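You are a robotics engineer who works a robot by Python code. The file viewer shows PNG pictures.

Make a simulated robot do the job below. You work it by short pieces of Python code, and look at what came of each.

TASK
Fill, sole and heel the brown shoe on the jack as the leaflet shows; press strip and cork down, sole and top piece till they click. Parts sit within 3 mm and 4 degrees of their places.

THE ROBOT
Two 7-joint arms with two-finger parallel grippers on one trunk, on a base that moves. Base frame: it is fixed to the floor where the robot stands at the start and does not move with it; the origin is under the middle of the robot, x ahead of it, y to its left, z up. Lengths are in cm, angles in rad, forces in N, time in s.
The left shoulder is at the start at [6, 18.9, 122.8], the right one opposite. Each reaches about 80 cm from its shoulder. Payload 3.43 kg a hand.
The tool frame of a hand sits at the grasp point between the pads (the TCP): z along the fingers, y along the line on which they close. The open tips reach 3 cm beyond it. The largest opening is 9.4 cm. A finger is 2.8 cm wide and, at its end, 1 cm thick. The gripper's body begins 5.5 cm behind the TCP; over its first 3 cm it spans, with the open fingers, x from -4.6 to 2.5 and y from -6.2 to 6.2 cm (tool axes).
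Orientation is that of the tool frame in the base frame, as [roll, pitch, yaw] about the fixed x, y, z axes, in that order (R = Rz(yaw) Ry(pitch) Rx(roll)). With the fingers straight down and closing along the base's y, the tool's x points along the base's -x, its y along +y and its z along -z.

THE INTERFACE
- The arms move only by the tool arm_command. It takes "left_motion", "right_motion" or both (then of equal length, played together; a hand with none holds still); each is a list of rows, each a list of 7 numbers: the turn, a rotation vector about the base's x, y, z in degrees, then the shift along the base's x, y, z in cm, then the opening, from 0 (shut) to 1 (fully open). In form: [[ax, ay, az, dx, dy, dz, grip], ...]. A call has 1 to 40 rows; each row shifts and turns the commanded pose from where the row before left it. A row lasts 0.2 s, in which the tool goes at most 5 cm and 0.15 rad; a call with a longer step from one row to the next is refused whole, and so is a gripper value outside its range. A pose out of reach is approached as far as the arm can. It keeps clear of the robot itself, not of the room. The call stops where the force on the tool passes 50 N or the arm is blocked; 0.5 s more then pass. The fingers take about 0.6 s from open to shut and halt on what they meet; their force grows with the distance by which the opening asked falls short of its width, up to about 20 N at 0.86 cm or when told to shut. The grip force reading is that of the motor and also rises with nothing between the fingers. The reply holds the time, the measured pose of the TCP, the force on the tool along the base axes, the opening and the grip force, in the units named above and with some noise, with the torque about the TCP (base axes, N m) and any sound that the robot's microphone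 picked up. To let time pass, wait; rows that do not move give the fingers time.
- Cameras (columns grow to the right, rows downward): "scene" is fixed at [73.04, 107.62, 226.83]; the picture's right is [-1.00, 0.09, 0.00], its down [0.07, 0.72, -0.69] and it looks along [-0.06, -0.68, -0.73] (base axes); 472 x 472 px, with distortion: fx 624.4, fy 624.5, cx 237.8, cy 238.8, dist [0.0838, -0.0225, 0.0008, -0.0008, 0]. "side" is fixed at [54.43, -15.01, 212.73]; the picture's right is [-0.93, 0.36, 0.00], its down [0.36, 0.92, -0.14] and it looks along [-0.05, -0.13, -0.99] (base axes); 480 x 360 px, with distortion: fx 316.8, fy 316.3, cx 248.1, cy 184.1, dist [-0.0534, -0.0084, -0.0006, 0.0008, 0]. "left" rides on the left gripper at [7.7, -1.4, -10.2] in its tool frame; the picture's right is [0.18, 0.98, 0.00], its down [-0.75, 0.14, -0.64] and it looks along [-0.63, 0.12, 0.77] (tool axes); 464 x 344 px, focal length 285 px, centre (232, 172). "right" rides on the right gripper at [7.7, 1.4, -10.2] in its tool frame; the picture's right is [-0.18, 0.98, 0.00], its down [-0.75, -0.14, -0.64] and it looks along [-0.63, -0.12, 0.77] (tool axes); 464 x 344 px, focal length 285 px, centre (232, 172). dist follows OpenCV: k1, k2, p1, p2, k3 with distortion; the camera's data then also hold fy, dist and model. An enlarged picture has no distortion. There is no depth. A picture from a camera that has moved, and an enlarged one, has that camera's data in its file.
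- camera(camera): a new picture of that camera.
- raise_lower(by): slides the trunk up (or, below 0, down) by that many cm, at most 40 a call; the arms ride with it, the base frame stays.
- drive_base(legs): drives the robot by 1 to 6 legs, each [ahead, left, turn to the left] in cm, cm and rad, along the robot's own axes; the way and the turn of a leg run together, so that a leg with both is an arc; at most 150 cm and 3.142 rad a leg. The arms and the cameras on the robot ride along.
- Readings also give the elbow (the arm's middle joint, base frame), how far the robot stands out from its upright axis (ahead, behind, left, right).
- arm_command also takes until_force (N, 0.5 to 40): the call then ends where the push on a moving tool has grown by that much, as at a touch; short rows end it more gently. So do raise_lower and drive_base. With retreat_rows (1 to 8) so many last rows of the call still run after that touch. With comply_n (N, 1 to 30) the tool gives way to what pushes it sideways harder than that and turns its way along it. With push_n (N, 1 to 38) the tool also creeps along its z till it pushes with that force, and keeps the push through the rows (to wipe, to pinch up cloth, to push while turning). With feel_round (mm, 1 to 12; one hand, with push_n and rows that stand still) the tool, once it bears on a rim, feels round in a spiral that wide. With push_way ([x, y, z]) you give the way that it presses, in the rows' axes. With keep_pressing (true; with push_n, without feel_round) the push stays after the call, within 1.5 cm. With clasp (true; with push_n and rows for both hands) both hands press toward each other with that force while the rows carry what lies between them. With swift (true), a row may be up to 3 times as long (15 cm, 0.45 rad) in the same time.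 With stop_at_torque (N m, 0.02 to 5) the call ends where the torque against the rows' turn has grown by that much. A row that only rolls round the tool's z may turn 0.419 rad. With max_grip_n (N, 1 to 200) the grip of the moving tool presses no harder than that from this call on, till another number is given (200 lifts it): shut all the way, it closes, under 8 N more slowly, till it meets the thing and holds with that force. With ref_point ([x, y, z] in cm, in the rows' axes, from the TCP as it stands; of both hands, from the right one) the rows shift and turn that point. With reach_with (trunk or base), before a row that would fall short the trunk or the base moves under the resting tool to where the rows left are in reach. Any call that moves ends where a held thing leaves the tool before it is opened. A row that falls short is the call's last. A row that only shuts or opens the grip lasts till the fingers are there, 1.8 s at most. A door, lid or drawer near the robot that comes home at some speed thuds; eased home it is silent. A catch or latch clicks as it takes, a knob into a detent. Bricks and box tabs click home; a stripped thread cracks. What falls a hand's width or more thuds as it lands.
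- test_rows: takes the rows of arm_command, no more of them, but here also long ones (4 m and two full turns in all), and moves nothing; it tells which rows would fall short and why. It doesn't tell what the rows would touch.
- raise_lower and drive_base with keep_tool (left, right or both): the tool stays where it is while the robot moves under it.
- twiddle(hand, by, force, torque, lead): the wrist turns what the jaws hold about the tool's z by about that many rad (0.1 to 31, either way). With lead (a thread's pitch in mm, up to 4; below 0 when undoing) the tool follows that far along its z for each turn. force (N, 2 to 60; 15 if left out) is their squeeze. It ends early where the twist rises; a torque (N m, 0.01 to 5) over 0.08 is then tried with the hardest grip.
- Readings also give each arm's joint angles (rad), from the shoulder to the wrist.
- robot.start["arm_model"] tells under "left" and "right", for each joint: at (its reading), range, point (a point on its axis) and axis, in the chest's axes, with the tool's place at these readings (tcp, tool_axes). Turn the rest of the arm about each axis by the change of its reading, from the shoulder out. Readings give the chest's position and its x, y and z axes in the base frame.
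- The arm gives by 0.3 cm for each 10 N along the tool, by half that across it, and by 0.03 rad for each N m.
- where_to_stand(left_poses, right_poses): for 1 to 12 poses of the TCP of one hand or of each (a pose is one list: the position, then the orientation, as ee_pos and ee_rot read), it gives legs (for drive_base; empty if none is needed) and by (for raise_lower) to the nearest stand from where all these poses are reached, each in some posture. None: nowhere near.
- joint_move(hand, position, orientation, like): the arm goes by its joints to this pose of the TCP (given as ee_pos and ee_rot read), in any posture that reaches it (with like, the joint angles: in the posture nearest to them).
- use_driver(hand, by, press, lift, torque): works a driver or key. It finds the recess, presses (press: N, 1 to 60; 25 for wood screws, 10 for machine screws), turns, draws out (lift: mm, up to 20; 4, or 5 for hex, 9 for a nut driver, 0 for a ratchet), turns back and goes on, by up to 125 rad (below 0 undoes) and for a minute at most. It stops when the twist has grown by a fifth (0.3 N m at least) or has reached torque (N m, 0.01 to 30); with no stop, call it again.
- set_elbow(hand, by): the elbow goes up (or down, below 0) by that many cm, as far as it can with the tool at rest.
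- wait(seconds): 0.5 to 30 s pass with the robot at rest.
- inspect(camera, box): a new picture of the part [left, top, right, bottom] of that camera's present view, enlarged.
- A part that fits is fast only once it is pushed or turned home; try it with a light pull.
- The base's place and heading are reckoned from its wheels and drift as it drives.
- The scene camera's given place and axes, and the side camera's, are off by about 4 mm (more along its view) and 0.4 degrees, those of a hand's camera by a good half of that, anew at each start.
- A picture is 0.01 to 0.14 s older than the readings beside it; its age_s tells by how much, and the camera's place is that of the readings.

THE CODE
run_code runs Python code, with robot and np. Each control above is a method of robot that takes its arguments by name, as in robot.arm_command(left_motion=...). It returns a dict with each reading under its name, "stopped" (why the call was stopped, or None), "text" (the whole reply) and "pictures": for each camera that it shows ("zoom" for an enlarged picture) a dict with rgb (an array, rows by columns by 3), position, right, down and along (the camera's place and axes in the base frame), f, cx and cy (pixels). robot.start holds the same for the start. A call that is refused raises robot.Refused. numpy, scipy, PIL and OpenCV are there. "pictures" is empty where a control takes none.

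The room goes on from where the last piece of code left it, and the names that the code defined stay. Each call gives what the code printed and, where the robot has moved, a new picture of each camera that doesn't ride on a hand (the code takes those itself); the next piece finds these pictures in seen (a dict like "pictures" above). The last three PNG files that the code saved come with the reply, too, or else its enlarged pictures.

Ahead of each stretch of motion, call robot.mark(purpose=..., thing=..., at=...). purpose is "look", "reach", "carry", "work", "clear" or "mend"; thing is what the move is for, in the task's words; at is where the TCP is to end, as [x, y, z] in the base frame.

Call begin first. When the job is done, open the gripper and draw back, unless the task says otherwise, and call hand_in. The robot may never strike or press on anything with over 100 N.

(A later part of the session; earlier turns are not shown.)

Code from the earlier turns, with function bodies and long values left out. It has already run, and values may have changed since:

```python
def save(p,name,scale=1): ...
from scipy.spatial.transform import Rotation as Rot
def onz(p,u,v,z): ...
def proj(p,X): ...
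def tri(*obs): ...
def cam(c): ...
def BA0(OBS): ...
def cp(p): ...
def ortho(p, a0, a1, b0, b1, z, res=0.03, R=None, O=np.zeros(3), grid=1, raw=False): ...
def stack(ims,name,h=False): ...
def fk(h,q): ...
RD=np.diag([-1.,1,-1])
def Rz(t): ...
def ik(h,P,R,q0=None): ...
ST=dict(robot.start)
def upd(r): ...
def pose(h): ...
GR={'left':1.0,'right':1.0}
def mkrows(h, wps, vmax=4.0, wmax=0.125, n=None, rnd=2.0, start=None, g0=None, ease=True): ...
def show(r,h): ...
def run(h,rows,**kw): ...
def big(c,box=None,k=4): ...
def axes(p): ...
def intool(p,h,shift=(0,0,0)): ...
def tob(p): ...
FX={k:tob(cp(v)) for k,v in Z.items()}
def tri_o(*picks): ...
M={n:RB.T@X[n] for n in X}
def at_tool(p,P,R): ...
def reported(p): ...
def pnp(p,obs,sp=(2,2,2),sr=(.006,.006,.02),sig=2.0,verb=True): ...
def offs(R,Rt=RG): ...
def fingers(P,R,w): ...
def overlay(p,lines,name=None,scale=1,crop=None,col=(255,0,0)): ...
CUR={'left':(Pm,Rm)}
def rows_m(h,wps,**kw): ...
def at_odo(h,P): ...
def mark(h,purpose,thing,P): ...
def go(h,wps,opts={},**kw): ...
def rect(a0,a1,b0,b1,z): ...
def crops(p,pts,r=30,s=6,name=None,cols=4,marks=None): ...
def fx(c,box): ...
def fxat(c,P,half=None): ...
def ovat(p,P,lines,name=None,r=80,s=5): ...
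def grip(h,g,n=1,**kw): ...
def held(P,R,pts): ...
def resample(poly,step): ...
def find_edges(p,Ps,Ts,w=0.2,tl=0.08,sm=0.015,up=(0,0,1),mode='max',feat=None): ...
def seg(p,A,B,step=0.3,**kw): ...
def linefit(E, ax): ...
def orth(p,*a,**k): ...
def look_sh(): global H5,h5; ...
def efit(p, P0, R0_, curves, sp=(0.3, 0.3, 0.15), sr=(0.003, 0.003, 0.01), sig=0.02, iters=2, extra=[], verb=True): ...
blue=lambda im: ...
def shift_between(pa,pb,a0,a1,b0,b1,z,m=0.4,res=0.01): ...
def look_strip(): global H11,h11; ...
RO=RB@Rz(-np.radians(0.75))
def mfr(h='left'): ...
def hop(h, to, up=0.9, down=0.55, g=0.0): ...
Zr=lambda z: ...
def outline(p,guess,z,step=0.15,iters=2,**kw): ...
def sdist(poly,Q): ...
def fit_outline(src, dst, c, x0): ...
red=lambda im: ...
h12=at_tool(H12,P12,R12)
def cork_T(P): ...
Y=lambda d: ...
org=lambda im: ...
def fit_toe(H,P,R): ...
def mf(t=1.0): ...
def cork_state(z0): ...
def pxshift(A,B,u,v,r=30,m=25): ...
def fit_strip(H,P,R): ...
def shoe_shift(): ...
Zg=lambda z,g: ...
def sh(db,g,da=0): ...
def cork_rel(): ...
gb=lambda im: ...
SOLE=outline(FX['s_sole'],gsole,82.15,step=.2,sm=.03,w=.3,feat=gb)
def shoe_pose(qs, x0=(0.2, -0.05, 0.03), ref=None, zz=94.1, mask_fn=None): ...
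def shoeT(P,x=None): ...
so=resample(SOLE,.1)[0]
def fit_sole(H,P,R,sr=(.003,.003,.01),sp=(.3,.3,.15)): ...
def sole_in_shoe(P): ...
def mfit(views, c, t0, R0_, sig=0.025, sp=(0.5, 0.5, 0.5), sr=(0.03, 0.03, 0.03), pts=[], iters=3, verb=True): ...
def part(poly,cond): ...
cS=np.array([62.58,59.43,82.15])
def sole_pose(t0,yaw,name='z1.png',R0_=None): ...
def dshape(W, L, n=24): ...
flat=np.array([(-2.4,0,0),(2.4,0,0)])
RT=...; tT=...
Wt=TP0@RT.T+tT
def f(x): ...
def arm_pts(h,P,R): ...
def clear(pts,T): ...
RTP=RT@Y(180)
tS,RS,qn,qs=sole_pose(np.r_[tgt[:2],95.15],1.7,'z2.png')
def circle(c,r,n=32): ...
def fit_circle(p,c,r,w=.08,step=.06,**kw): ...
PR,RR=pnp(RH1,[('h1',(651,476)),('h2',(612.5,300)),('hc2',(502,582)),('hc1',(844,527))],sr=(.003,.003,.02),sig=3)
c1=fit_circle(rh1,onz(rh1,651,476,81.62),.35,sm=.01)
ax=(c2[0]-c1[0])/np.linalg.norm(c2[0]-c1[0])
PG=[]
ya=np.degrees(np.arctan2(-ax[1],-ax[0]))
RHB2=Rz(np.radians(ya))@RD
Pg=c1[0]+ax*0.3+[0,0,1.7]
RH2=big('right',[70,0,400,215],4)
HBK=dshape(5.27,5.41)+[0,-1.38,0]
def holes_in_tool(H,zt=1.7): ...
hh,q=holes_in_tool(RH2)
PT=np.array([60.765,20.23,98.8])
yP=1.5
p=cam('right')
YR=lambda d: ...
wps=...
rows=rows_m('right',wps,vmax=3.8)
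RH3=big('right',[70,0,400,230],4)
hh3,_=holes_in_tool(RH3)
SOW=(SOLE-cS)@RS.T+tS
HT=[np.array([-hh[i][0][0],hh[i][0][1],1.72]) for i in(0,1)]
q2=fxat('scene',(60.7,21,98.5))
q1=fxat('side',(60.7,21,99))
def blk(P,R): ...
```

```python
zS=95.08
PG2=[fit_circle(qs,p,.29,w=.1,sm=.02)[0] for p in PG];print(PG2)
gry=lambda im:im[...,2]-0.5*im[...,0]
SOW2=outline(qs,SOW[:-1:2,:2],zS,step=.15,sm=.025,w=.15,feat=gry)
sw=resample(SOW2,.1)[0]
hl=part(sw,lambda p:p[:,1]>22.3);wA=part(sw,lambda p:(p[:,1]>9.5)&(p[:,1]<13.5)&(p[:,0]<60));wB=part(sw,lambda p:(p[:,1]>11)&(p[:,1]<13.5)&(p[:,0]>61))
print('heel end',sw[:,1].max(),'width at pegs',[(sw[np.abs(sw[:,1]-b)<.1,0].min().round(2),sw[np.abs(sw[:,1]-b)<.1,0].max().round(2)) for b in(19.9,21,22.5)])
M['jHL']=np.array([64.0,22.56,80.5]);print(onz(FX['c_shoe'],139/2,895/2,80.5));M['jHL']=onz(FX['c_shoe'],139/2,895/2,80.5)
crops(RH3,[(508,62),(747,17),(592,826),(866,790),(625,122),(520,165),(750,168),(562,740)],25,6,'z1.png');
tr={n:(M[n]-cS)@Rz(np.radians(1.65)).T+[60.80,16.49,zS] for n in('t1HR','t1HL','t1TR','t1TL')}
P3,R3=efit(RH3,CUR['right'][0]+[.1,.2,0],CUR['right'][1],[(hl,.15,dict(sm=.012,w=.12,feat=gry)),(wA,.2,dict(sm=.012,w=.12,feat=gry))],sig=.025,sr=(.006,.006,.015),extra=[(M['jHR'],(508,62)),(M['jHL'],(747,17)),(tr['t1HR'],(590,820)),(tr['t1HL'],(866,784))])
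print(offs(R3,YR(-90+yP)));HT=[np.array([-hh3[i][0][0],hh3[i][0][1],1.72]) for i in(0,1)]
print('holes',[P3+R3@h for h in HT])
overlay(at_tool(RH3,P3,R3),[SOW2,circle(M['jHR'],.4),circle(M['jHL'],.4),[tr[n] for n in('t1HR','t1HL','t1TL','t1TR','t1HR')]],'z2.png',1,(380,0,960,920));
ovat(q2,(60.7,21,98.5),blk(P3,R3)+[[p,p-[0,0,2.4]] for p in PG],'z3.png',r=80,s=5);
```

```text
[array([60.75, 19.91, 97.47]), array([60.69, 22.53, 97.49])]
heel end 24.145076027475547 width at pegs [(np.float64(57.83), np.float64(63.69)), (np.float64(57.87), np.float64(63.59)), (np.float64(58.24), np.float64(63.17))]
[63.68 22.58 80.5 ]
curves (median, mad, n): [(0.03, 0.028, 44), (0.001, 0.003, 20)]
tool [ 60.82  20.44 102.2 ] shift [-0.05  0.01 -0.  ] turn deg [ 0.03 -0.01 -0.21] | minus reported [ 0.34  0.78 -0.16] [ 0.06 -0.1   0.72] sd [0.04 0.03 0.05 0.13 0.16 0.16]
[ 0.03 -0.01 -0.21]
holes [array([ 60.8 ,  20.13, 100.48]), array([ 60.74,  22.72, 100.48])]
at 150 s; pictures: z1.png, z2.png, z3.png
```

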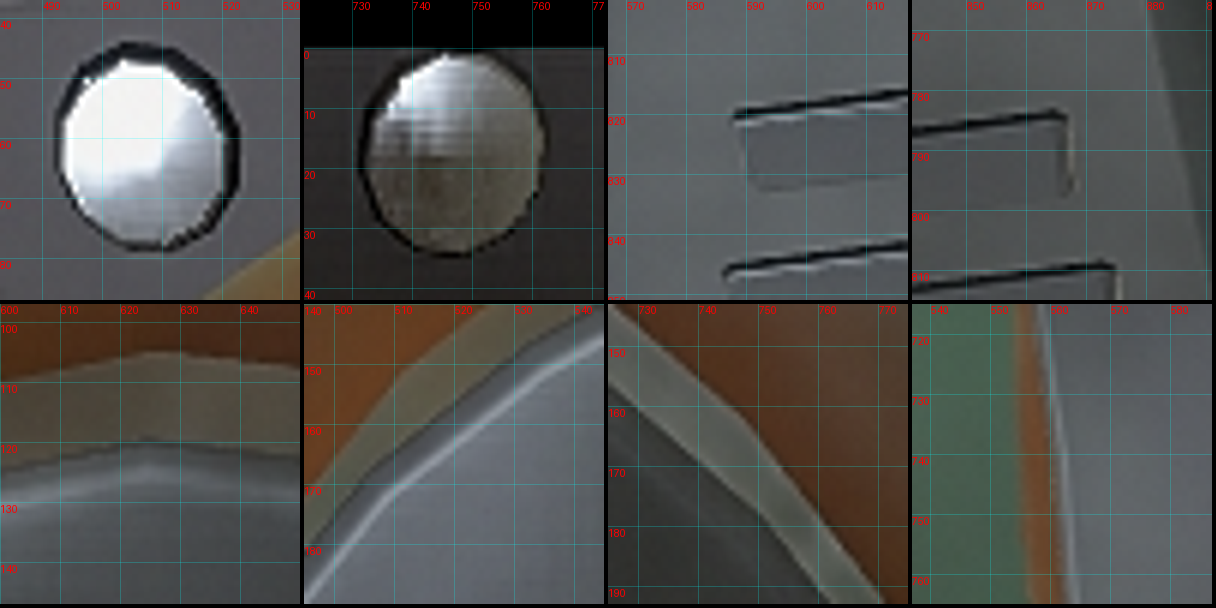

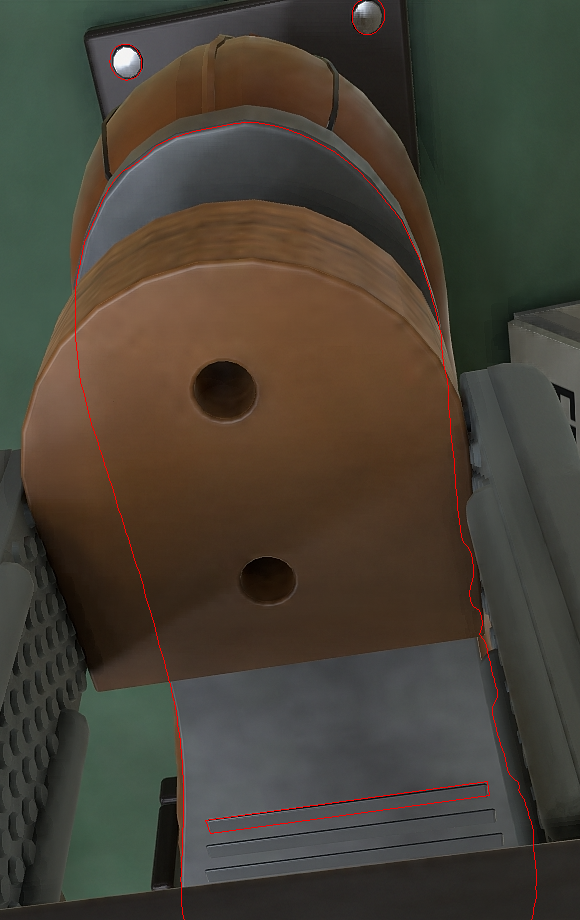

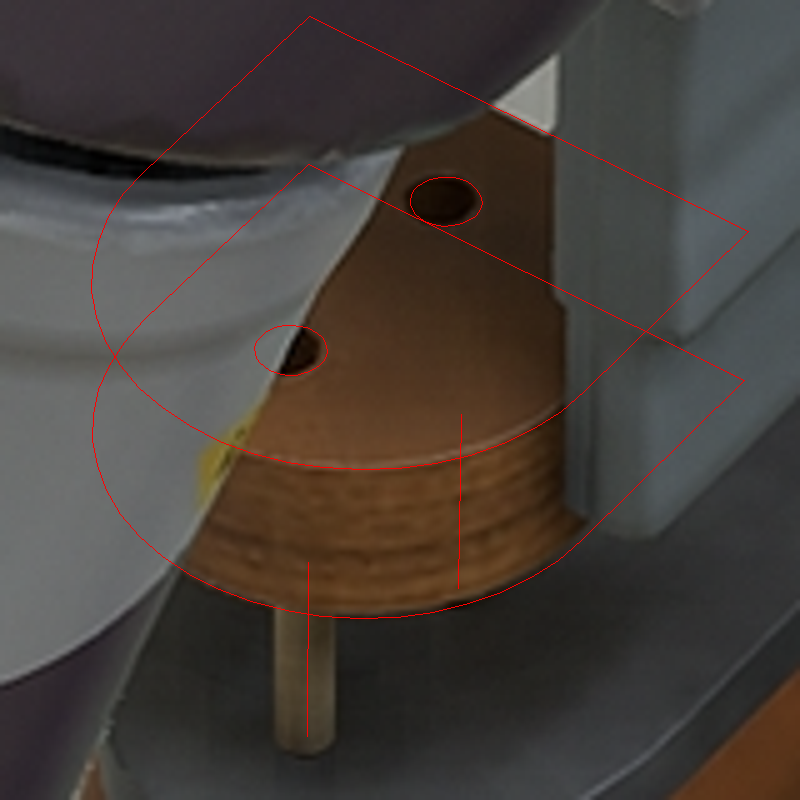

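```python
CUR['right']=(P3,YR(-90+yP))
go('right',[(P3+[-0.05,-0.18,-0.8],YR(-90+yP),0)],n=2)
def look_heel():
    global RH4,P4,R4
    RH4=big('right',[70,0,400,230],4);h,_=holes_in_tool(RH4)
    q=at_tool(RH4,*CUR['right']);ex=[]
    for n in('jHR','jHL'):
        uv=proj(q,M[n])[0]
        if uv[1]>16:
            c=fit_circle(q,M[n],.4,w=.2,sm=.03);ex.append((M[n],proj(q,c[0])[0]))
    A,B=tr['t1HR'],tr['t1HL'];u=(B-A)/np.linalg.norm(B-A)
    P4,R4=efit(RH4,*CUR['right'],[(hl,.15,dict(sm=.012,w=.12,feat=gry)),(wA[wA[:,1]>10.5],.2,dict(sm=.012,w=.12,feat=gry)),([A+u*.3,B-u*.3],.3,dict(sm=.02,w=.2,mode='dark'))],sig=.025,sr=(.003,.003,.015),extra=ex)
    H_=[P4+R4@np.array([-h[i][0][0],h[i][0][1],1.72]) for i in(0,1)];print('holes minus pegs',H_[0]-PG2[0],H_[1]-PG2[1])
    q2=fxat('scene',(60.7,21,98.5))
    stack([overlay(at_tool(RH4,P4,R4),[SOW2,[tr[n] for n in('t1HR','t1HL','t1TL','t1TR','t1HR')]],None,.8,(380,0,960,920)),ovat(q2,(60.7,21,98),blk(P4,R4)+[[p,p-[0,0,2.4]] for p in PG],None,r=80,s=4.6)],'z1.png',True)
look_heel()
```

```text
t 151.4 stopped None right P [ 57.9  -26.08 101.54] bench [ 60.4   19.6  101.54] rot [-3.137, 0.001, 0.841] F [0.5, 0.1, -0.5] T [0.0, -0.01, 0.01] w 5.26 gf 16.3
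  > right joints allow a turn about the tool's z of: [0.524, -5.411]
  model by readings [ 60.75  20.32 101.4 ] aim [ 60.77  20.26 101.4 ]
curves (median, mad, n): [(0.014, 0.035, 44), (-0.0, 0.005, 15), (-0.001, 0.005, 18)]
tool [ 60.75  20.17 101.37] shift [-0.02 -0.09 -0.02] turn deg [-0.01  0.01 -0.07] | minus reported [ 0.27  0.73 -0.29] [ 0.08 -0.02  0.85] sd [0.03 0.03 0.03 0.12 0.13 0.17]
holes minus pegs [-0.02 -0.05  2.18] [-0.02 -0.08  2.16]
at 151 s; pictures: scene, side, z1.png
```

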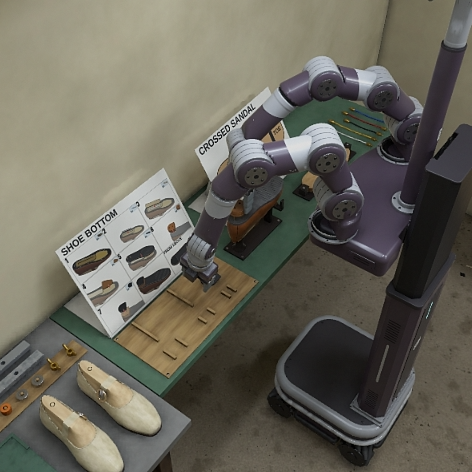

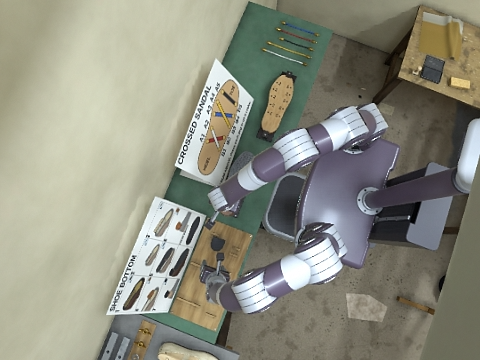

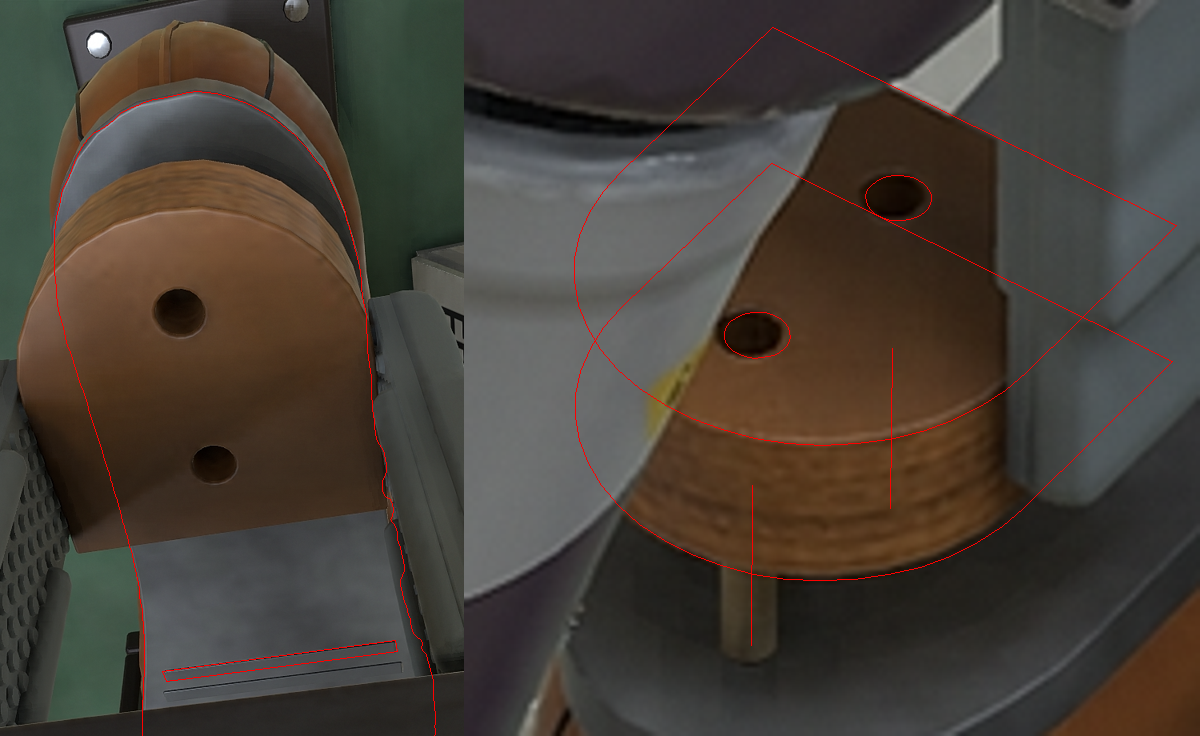

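```python
CUR['right']=(P4,YR(-90+yP));d=RO@np.array([0.005,0.03,-0.15])
mark('right','work','slide the heel block down the pegs',PT)
r=run('right',[[0,0,0,*map(float,d),0]]+[Zr(-.15),Zr(-.2)]+[Zr(-.35)]*6+[Zr(-.15)]*2,until_force=7);print(mfr('right'))
CUR['right']=(np.r_[60.77,20.23,mfr('right')[2]],YR(-90+yP))
RH5=big('right',[70,0,400,230],4);q2=fxat('scene',(60.7,21,97))
stack([overlay(RH5,[],None,.8,(330,0,1010,920)),ovat(q2,(60.7,21,97),[],None,r=80,s=4.6)],'z1.png',True)
```

```text
t 154.3 stopped stopped in row 11 (right hand): the force on the tool changed by as much as was asked; the commanded pose now lies on the row's line, as far along as the tool got right P [ 57.95 -26.02  99.  ] bench [60.4  19.68 99.  ] rot [-3.137, 0.001, 0.841] F [-0.4, -0.8, 0.1] T [-0.05, -0.02, 0.0] w 5.26 gf 15.6
  > right joints allow a turn about the tool's z of: [0.524, -5.411]
  > stopped in row 11 (right hand): the force on the tool changed by as much as was asked; the commanded pose now lies on the row's line, as far along as the tool got
[60.83 20.32 98.79]
at 154 s; pictures: scene, side, z1.png
```

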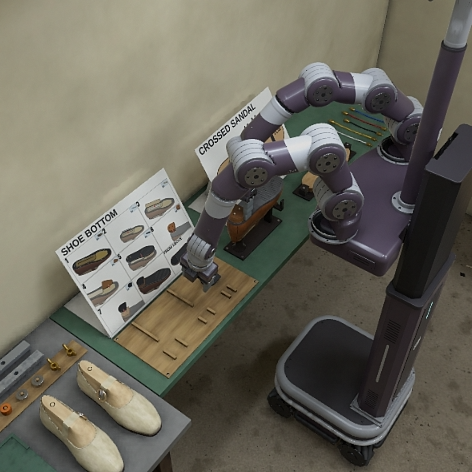

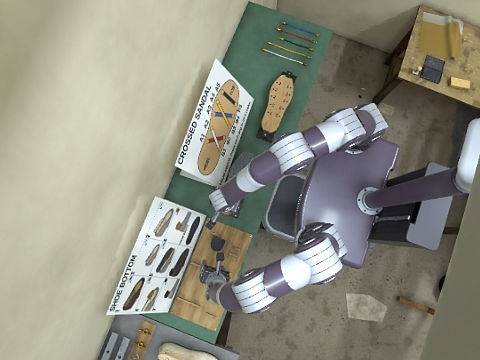

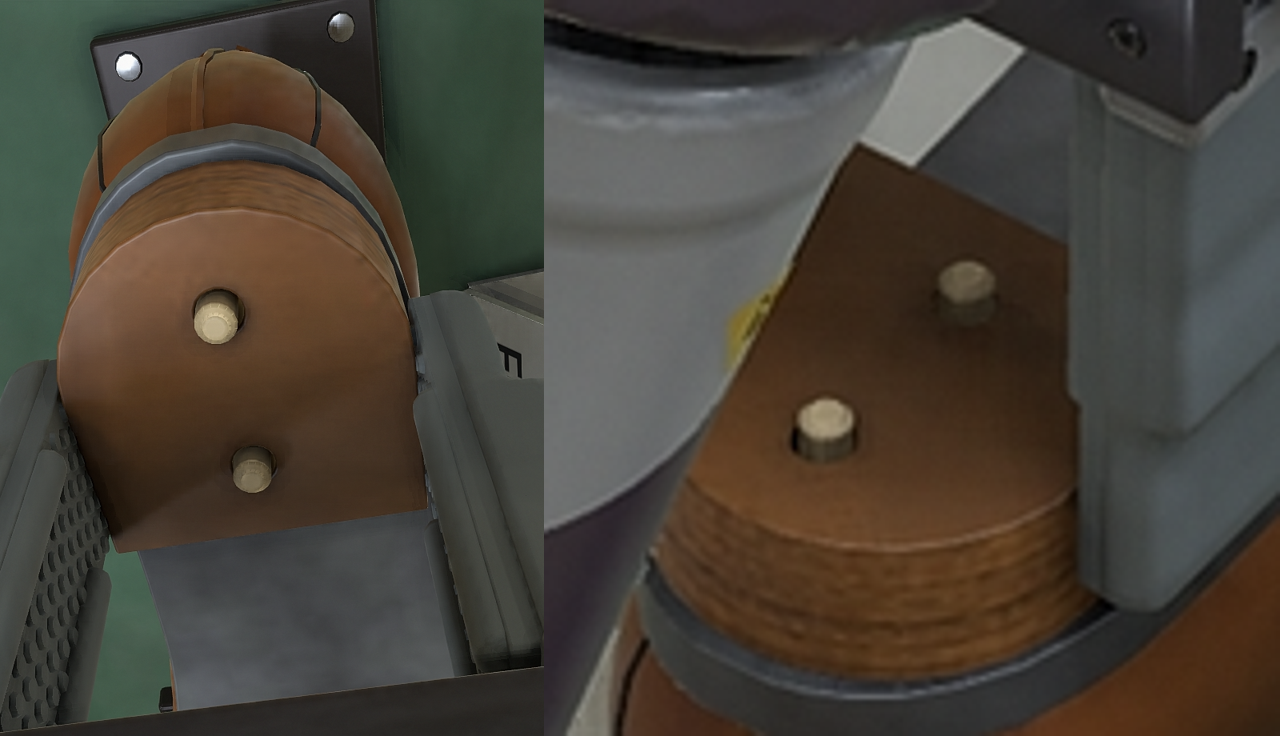

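```python
robot.mark(purpose='clear',thing='heel block',at=at_odo('right',(50,-14,104)))
run('right',[Zg(0,0.62),Zg(0,0.68)])
gT=tT+RT@np.array([0.15,0.7,2.55])
wr=[((60.77,20.23,103),YR(-90+yP),0.68),((57,8,104.5),YR(-75),0.7),((50,-14,104),YR(-40),0.7)]
wl=[(gT+RT[:,2]*5.5,RTP,0.68),(gT+RT[:,2]*2.6,RTP,0.68)]
rr=rows_m('right',wr,vmax=3.8);rl=rows_m('left',wl,n=len(rr)-4);rl=[Zg(0,.68)]*4+rl
print(len(rl),robot.test_rows(left_motion=rl,right_motion=rr)['text'])
mark('left','reach','top piece',gT)
r=upd(robot.arm_command(left_motion=rl,right_motion=rr));GR['left']=.68;GR['right']=.7;show(r,'left');show(r,'right')
CUR['left']=(np.array(wl[-1][0],float),RTP);CUR['right']=(np.array(wr[-1][0],float),wr[-1][1]);print(mfr('left'),CUR['left'][0],offs(RO.T@pose('left')[1],RTP))
H23=big('left',[70,0,440,215],4)
overlay(at_tool(H23,*CUR['left']),[Wt]+fingers(*CUR['left'],ST['left_grip_width']),'z1.png',.9);
q2=fxat('scene',(60,36,82));q1=fxat('side',(60.7,21,97))
stack([ovat(q2,(60,36,83),[Wt]+fingers(*CUR['left'],ST['left_grip_width']),r=120,s=3),ovat(q1,(60.7,21,97),[],r=80,s=4.5)],'z2.png',True)
```

```text
t 155.5 stopped None right P [ 57.9  -26.04  99.02] bench [60.38 19.63 99.02] rot [-3.137, 0.003, 0.841] F [0.7, 0.4, 0.6] T [0.03, -0.01, 0.01] w 6.43 gf 0.0
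  > right joints allow a turn about the tool's z of: [0.524, -5.411]
13 every row is in reach
t 159.2 stopped None left P [ 66.57 -13.84  86.85] bench [58.6  34.49 86.85] rot [-2.877, -0.169, -2.332] F [0.2, -0.2, 0.0] T [0.02, 0.0, -0.01] w 6.4 gf 0.0
  > left joints allow a turn about the tool's z of: [2.967, -4.363]
  > right joints allow a turn about the tool's z of: [2.094, -3.84]
t 159.2 stopped None right P [ 26.63 -43.69 104.33] bench [ 49.08 -14.46 104.33] rot [-3.133, -0.003, 1.688] F [-0.1, 0.3, -0.1] T [0.03, -0.01, 0.02] w 6.55 gf 0.0
  > left joints allow a turn about the tool's z of: [2.967, -4.363]
  > right joints allow a turn about the tool's z of: [2.094, -3.84]
[58.82 35.12 86.64] [58.88 35.16 86.9 ] [-0.04 -0.19  0.35]
at 159 s; pictures: scene, side, z1.png, z2.png
```

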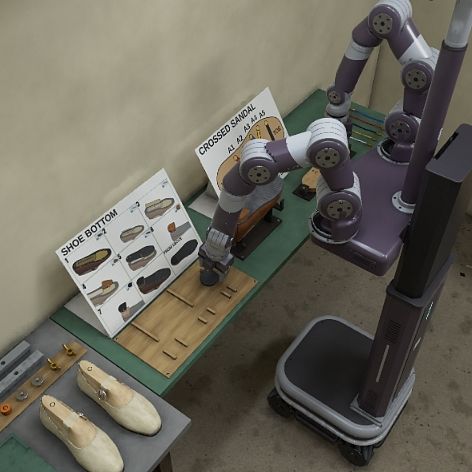

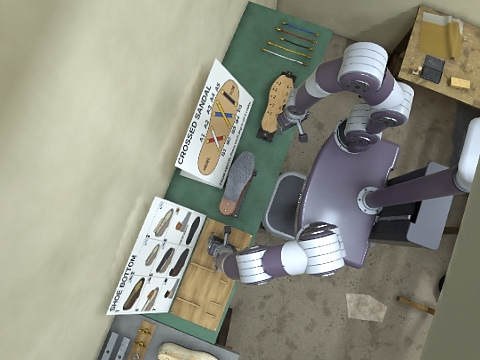

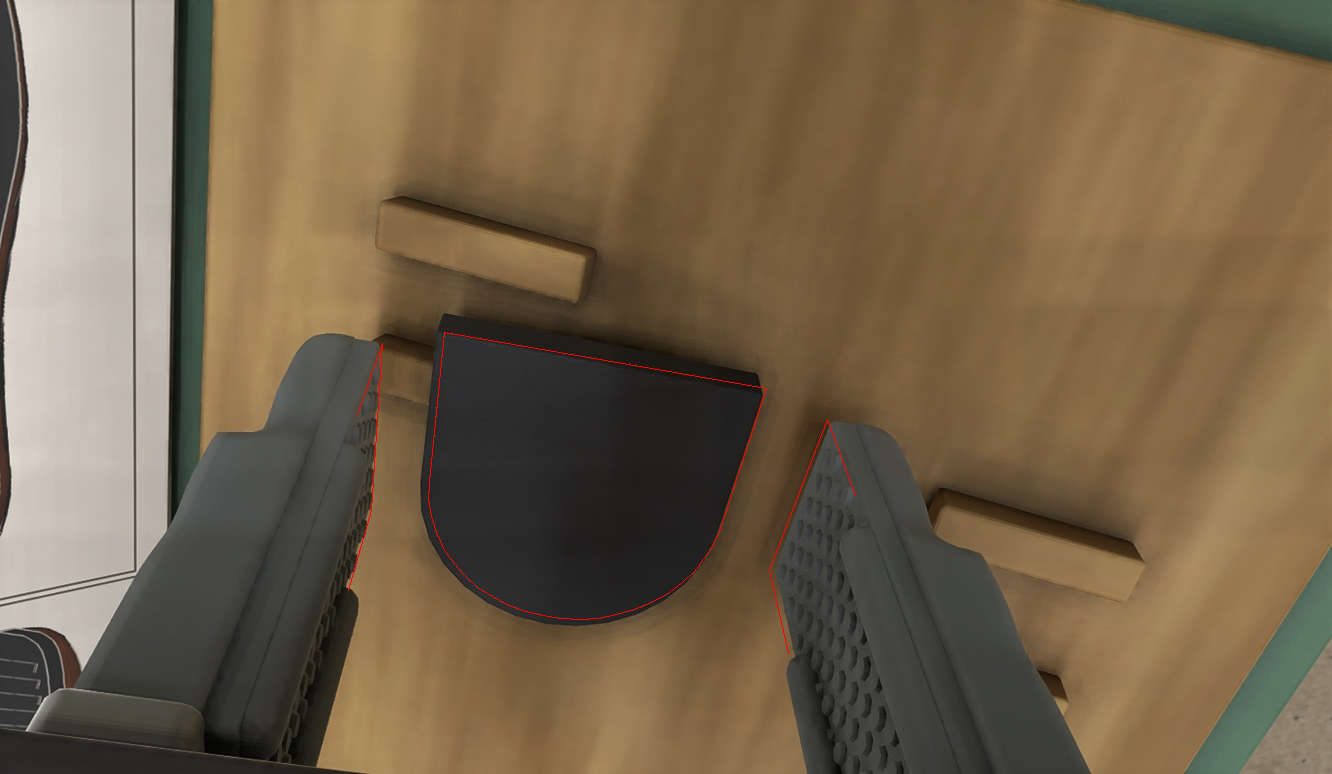

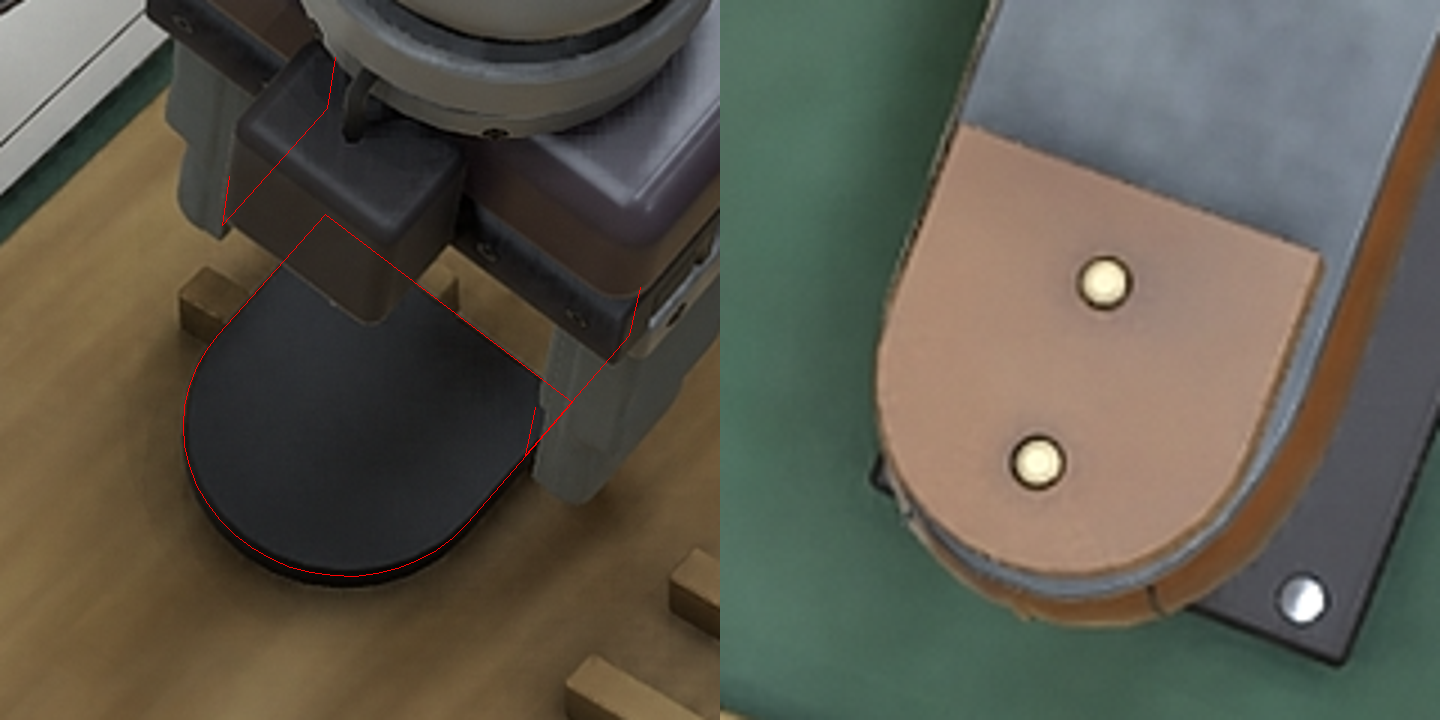

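```python
QHB=q1
TP0=dshape(5.28,5.42);rnd_=TP0[1:-2];sideP=np.array([(2.64,0.2,0),(2.64,2.7,0)]);sideN=sideP*[-1,1,1]
k=dict(sm=.02,w=.2,feat=lambda im:im[...,0]-im[...,2]);kt=dict(sm=.015,w=.1,feat=lambda im:np.clip(im[...,2],0,60))
h23=at_tool(H23,CUR['left'][0]+[-.05,-.04,-.2],RTP)
views=[(FX['c_p1'],flat,.2,k),(FX['c_p1'],sideP,.2,k),(FX['c_p1'],rnd_[:7],.2,k),(FX['c_p1'],rnd_[10:],.2,kt),(FX['s_p1'],rnd_[:18],.2,k),(h12,np.array([(-1,0,0),(2.5,0,0)]),.2,k),(h12,sideP,.2,k),(h12,rnd_[:5],.2,k),(h12,rnd_[9:],.2,kt)]
tT,RT2=mfit(views,np.zeros(3),tT,RT,sr=(.1,.1,.1),pts=[(FX['c_p1'],(-2.64,0,0),(218,129),.7),(FX['s_p1'],(-2.64,0,0),(243.5,109.5),.7)],iters=3)
# same piece seen from the hand, orientation held near that
v23=[(h23,rnd_,.2,k),(h23,sideP,.2,k),(h23,sideN,.2,k),(h23,flat,.2,dict(sm=.015,w=.15,feat=lambda im:np.clip(im[...,2],20,60)))]
t23,R23=mfit(v23,np.zeros(3),tT,RT2,sr=(.008,.008,.015),sig=.02)
Ph_=CUR['left'][0]+[-.05,-.04,-.2]+(tT-t23);print('hand',Ph_,'by readings',mfr())
Wt=TP0@RT2.T+tT
stack([overlay(h23,[TP0@R23.T+t23,(TP0-[0,0,.6])@R23.T+t23],None,1.6,(430,320,890,720)),ovat(q2,(60,36,83),[Wt]+fingers(Ph_,RTP,6.4),r=107,s=3)],'z1.png',True)
print('board top',onz(FX['c_p1'],889/2,320/2,80.2),tri((FX['c_p1'],889/2,320/2),(FX['s_p1'],811/2,153/2)))
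```

```text
curves [(0.005, 0.005, 24), (-0.0, 0.002, 12), (-0.0, 0.005, 11), (-0.009, 0.005, 23), (-0.035, 0.008, 31), (-0.023, 0.005, 17), (-0.0, 0.0, 12), (0.009, 0.0, 7), (0.02, 0.01, 25)]
t [60.03 33.63 82.1 ] rot deg [ -9.04 -14.01   0.01] sd [0.02 0.01 0.03 0.45 0.48 0.35]
curves [(0.0, 0.005, 41), (-0.005, 0.0, 12), (-0.0, 0.0, 12), (-0.0, 0.005, 24)]
t [60.02 33.53 82.25] rot deg [ -9.02 -13.8   -0.1 ] sd [0.01 0.02 0.04 0.3  0.4  0.3 ]
hand [58.84 35.22 86.55] by readings [58.82 35.12 86.64]
board top [47.78 27.56 80.2 ] (array([47.85, 27.43, 80.02]), [0.01, 0.01])
at 159 s; pictures: z1.png
```

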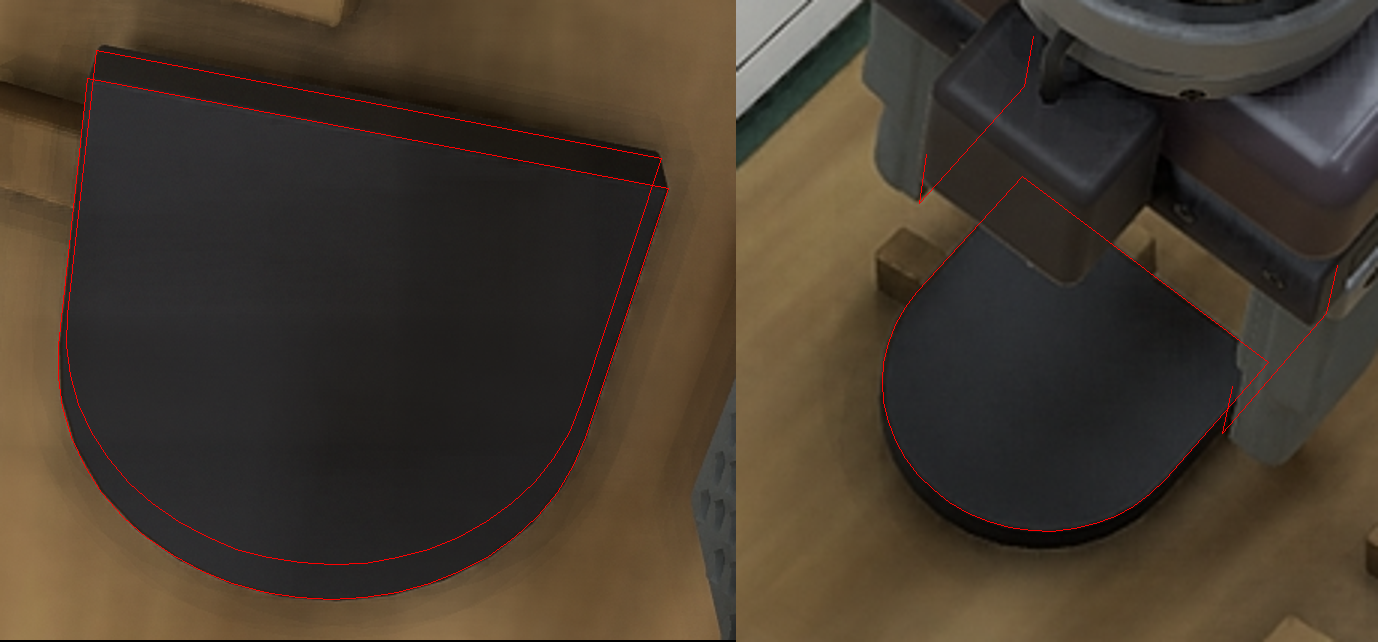

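```python
RT3=Rot.from_rotvec(np.radians([-9.03,-13.9,0])).as_matrix();RTP2=RT3@Y(180)
CUR['left']=(np.array([58.84,35.20,86.57]),RTP)
gT=tT+RT3@np.array([0.12,0.75,2.55])
mark('left','reach','top piece',gT)
r=go('left',[(gT,RTP2,0.635)],n=4,opts=dict(until_force=5))
if r['stopped'] is None:
    CUR['left']=(gT,RTP2);d=RO@RT3@np.array([-0.09,0,0])
    run('left',[[0,0,0,*map(float,d),0.59],Zr(0)],max_grip_n=12);CUR['left']=(gT+RT3@[-.09,0,0],RTP2)
H24=big('left',[70,0,440,215],4)
overlay(at_tool(H24,*CUR['left']),[Wt]+fingers(*CUR['left'],ST['left_grip_width']),'z1.png',1,(300,200,1100,860));
```

```text
t 161.1 stopped None left P [ 66.81 -14.47  84.64] bench [59.2  34.18 84.64] rot [-2.893, -0.156, -2.336] F [-0.5, 0.6, -1.0] T [0.0, -0.05, -0.05] w 5.97 gf 0.1
  > left joints allow a turn about the tool's z of: [3.142, -4.363]
  model by readings [59.45 34.9  84.36] aim [59.55 34.77 84.46]
t 162.1 stopped None left P [ 66.76 -14.42  84.77] bench [59.13 34.19 84.77] rot [-2.897, -0.159, -2.336] F [-0.2, 0.2, -0.3] T [0.03, 0.01, -0.01] w 5.26 gf 12.4
  > left joints allow a turn about the tool's z of: [3.142, -4.363]
at 162 s; pictures: scene, side, z1.png
```

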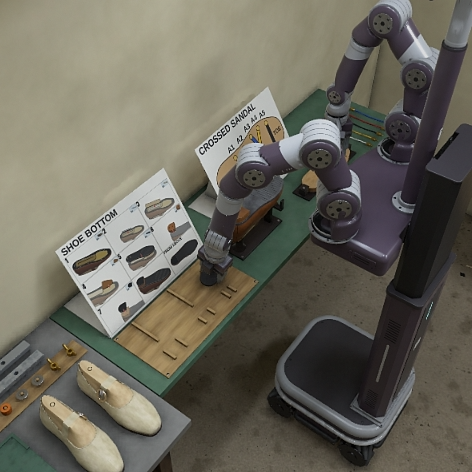

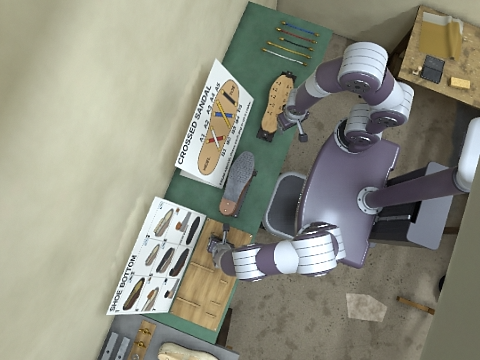

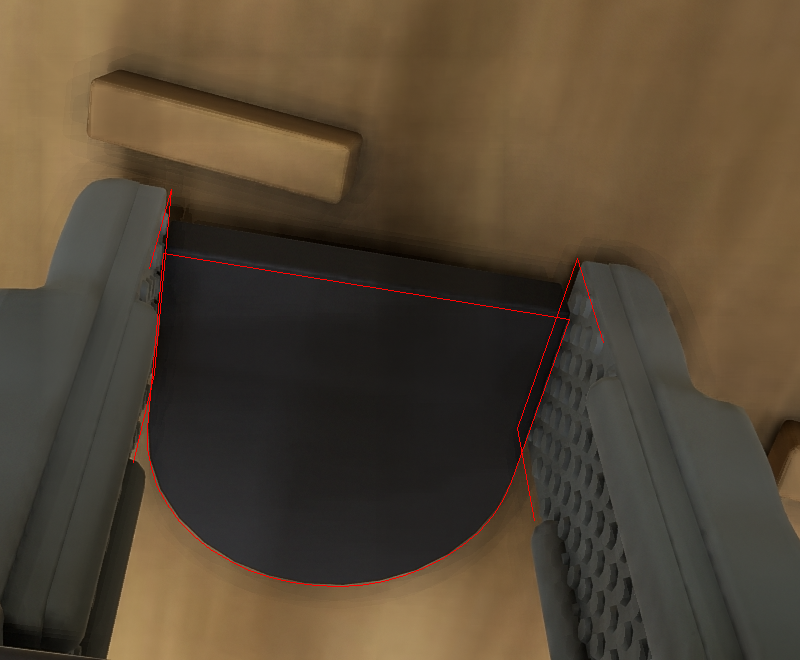

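```python
PG3=[fit_circle(QHB,p,.29,w=.06,sm=.015,mode='up')[0] for p in PG2];PG3b=[fit_circle(QHB,p-[0,0,.35],.33,w=.08,sm=.015,mode='dark') for p in PG2];print(PG3,PG3b)
cB=np.zeros(3);fl=np.array([(-2.4,-1.38,0),(2.4,-1.38,0)]);kb=dict(sm=.02,w=.12,feat=lambda im:im[...,0]-im[...,2])
tB,RBl=mfit([(QHB,fl,.2,kb),(QHB,HBK[:12],.2,kb)],cB,np.r_[PG2[0][:2],97.08],Rz(np.radians(1.5)),sp=(.3,.3,.01),sr=(.001,.001,.03))
yB=1.5;axB=Rz(np.radians(yB))[:,1]
PTT=np.r_[PG2[0][:2],100.33]-0.63*axB+[0.03,0,0]
wps=[(CUR['left'][0]+RT3[:,2]*3,RTP2,0),((57.8,35.5,94),Rot.from_rotvec(np.radians([-5,-8,0])).as_matrix()@Y(180.5),0),((59,31,103),Y(181),0),((PTT[0],PTT[1],103.4),Y(180+yB),0),((PTT[0],PTT[1],101.8),Y(180+yB),0)]
print(robot.test_rows(left_motion=rows_m('left',wps,vmax=3))['text'])
mark('left','carry','top piece onto the heel block',PTT)
go('left',wps,vmax=3,rnd=1.5);print(mfr(),offs(RO.T@pose('left')[1],Y(180+yB)))
H25=big('left',[70,0,440,215],4)
TPH=np.array([(0.75-y,0.03-x,2.55) for x,y,_ in TP0])
BW=HBK@Rz(np.radians(yB)).T+np.r_[PG2[0][:2],97.08]
overlay(at_tool(H25,*CUR['left']),[held(*CUR['left'],TPH),BW,BW-[0,0,2],SOW2],'z1.png',1,(300,0,1100,860));
q2=fxat('scene',(60.7,21,98));q1=fxat('side',(60.7,21,99))
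stack([ovat(q2,(60.7,21,98),[held(*CUR['left'],TPH),BW],r=90,s=4),ovat(q1,(60.7,21,99),[held(*CUR['left'],TPH)],r=90,s=4)],'z2.png',True)
```

```text
[array([60.74, 19.93, 97.47]), array([60.68, 22.53, 97.49])] [(array([60.78, 19.91, 97.12]), np.float64(0.334), 0.012), (array([60.7 , 22.52, 97.14]), np.float64(0.341), 0.009)]
curves [(-0.005, 0.0, 24), (-0.005, 0.01, 32)]
t [60.83 19.89 97.08] rot deg [0.   0.   1.11] sd [0.02 0.01 0.01 0.06 0.06 0.45]
every row is in reach
t 165.3 stopped None left P [ 57.23 -26.68 102.15] bench [ 60.31  18.7  102.15] rot [-3.137, -0.001, -2.29] F [0.3, -1.0, 0.1] T [0.0, 0.02, 0.0] w 5.26 gf 12.5
  > left joints allow a turn about the tool's z of: [4.712, -1.222]
  model by readings [ 60.85  19.3  101.82] aim [ 60.8   19.28 101.8 ]
[ 60.76  19.35 101.94] [-0.05 -0.26  0.27]
at 165 s; pictures: scene, side, z1.png, z2.png
```

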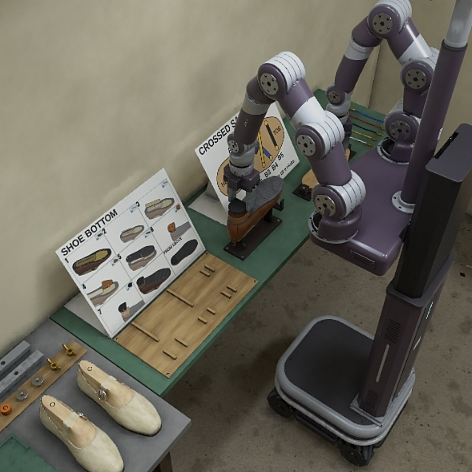

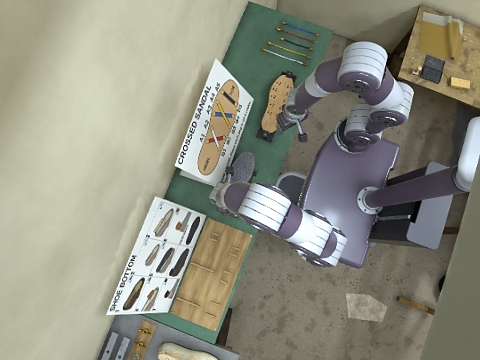

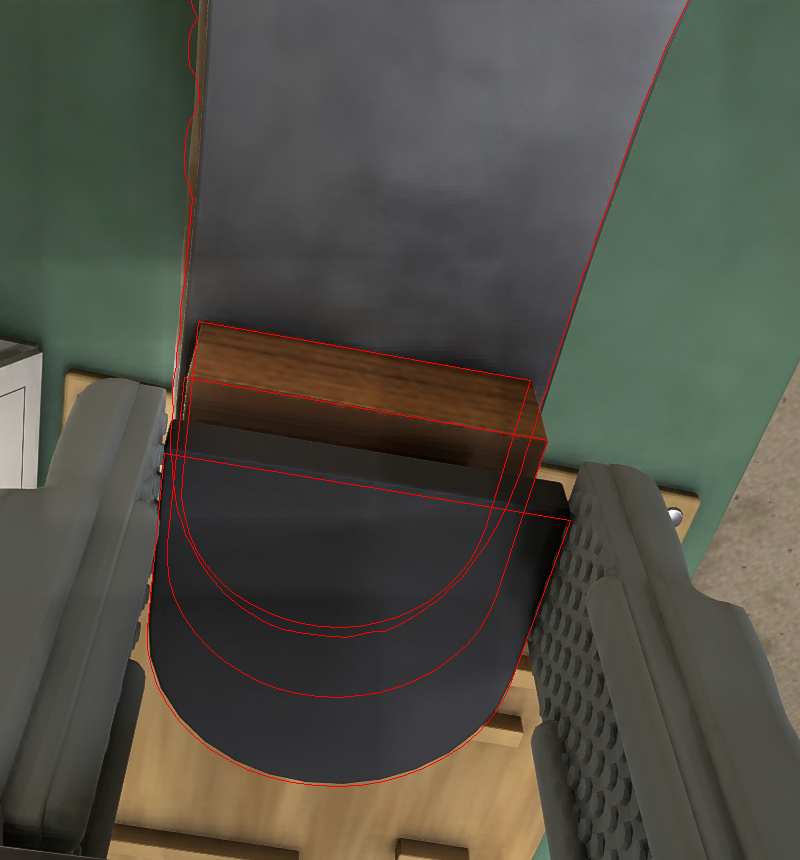

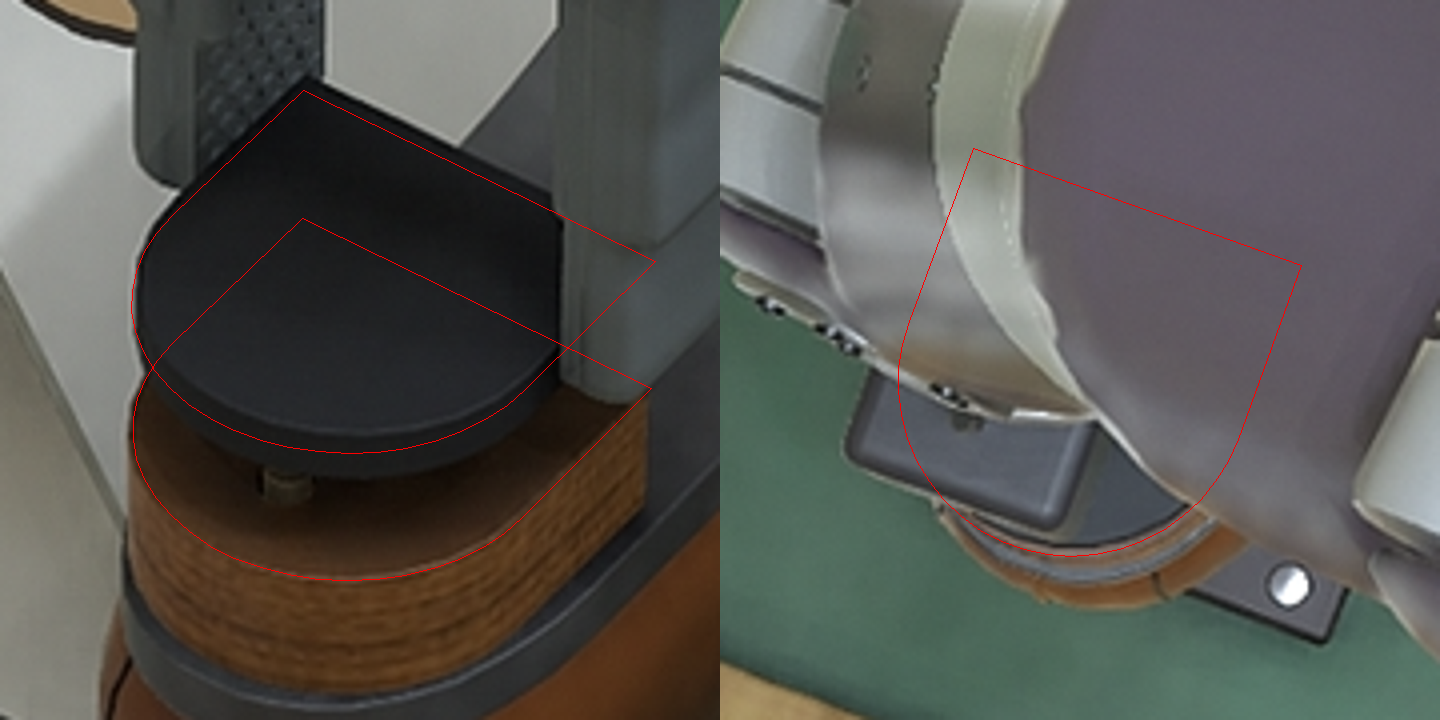

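```python
hi=dict(sm=.015,w=.12,mode='dark',feat=lambda im:-im.mean(2))
tB,RBl=mfit([(QHB,fl,.2,kb),(QHB,HBK[:12],.2,kb),(q2,HBK[9:],.2,hi) if False else (q2,HBK[9:-1],.2,hi),(q2,(HBK-[0,0,2])[12:-1],.2,kb)],cB,tB,Rz(np.radians(1.3)),sp=(.3,.3,.1),sr=(.005,.005,.02))
BW=HBK@RBl.T+tB
def fit_top(P0,t0,name='z1.png',side=True):
    global H26,q2,q1,Ph2,Rh2
    H26=big('left',[70,0,440,215],4);q2=fxat('scene',(60.7,21,98));q1=fxat('side',(60.7,21,99))
    e0=(np.array([(-2.4,-1.38,-2),(2.4,-1.38,-2)]))@RBl.T+tB;e1=e0+[0,0,2]
    sl=part(sw,lambda p:(p[:,1]>13.5)&(p[:,1]<18)&(p[:,0]<60));sr_=shoeT(sole_in_shoe(part(so,lambda p:(p[:,1]>56.5)&(p[:,1]<61)&(p[:,0]>63))))*[1,1,0]+[-.04,0.03,zS]
    Ph2,Rh2=efit(H26,P0,Y(180+yB),[(e0,.2,dict(kb,w=.2,sm=.012)),(sl,.2,dict(sm=.012,w=.15,feat=gry)),(sr_,.2,dict(sm=.012,w=.15,feat=gry))],sr=(.003,.003,.015),sp=(.3,.3,.1))
    hc=at_tool(H26,Ph2,Rh2)
    kd=dict(sm=.02,w=.25)
    V=[(q2,flat,.2,kd),(q2,rnd_[:6],.2,kd),(q2,rnd_[8:],.2,dict(hi,w=.2)),(hc,rnd_[2:-3],.2,dict(sm=.012,w=.25)),(hc,flat-[0,0,.7],.2,dict(sm=.012,w=.2,feat=lambda im:im[...,0]-im[...,2]))]
    if side: V.append((q1,rnd_[9:19],.2,dict(kd,feat=lambda im:im[...,0]-im[...,2])))
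    t,R=mfit(V,np.zeros(3),t0,Rz(np.radians(yB)),sr=(.015,.015,.015),sig=.02)
    W_=TP0@R.T+t
    print('top piece holes minus pegs',t+R@[0,1.38,-.7]-PG3[0],t+R@[0,3.98,-.7]-PG3[1],'rel. block',t+R@[0,1.38,-.7]-tB)
    stack([overlay(hc,[W_,(TP0-[0,0,.7])@R.T+t,BW,BW-[0,0,2]],None,1.1,(420,280,900,820)),ovat(q2,(60.7,21,98),[W_,BW],r=75,s=4)],name,True)
    return t,R
tq,Rq=fit_top(np.array([60.80,19.28,101.9]),np.array([60.80,18.45,99.42]))
```

```text
curves [(-0.005, 0.005, 24), (0.0, 0.01, 32), (-0.009, 0.009, 41), (0.004, 0.004, 35)]
t [60.83 19.89 97.05] rot deg [-0.04 -0.02  1.06] sd [0.02 0.01 0.03 0.27 0.27 0.4 ]
curves (median, mad, n): [(-0.0, 0.004, 24), (-0.005, 0.023, 22), (-0.006, 0.009, 19)]
tool [ 60.86  19.21 101.93] shift [ 0.06 -0.07  0.03] turn deg [-0.03 -0.01 -0.09] | minus reported [ 0.39  0.61 -0.15] [0.13 0.08 0.42] sd [0.03 0.03 0.05 0.17 0.17 0.3 ]
curves [(-0.001, 0.005, 24), (-0.004, 0.005, 9), (0.01, 0.007, 27), (0.003, 0.003, 32), (-0.01, 0.001, 24), (-0.056, 0.004, 16)]
t [60.87 18.34 99.34] rot deg [ 0.95 -0.09  1.69] sd [0.02 0.01 0.01 0.23 0.31 0.35]
top piece holes minus pegs [ 0.09 -0.19  1.19] [ 0.08 -0.19  1.21] rel. block [ 0.   -0.15  1.61]
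at 165 s; pictures: z1.png
```

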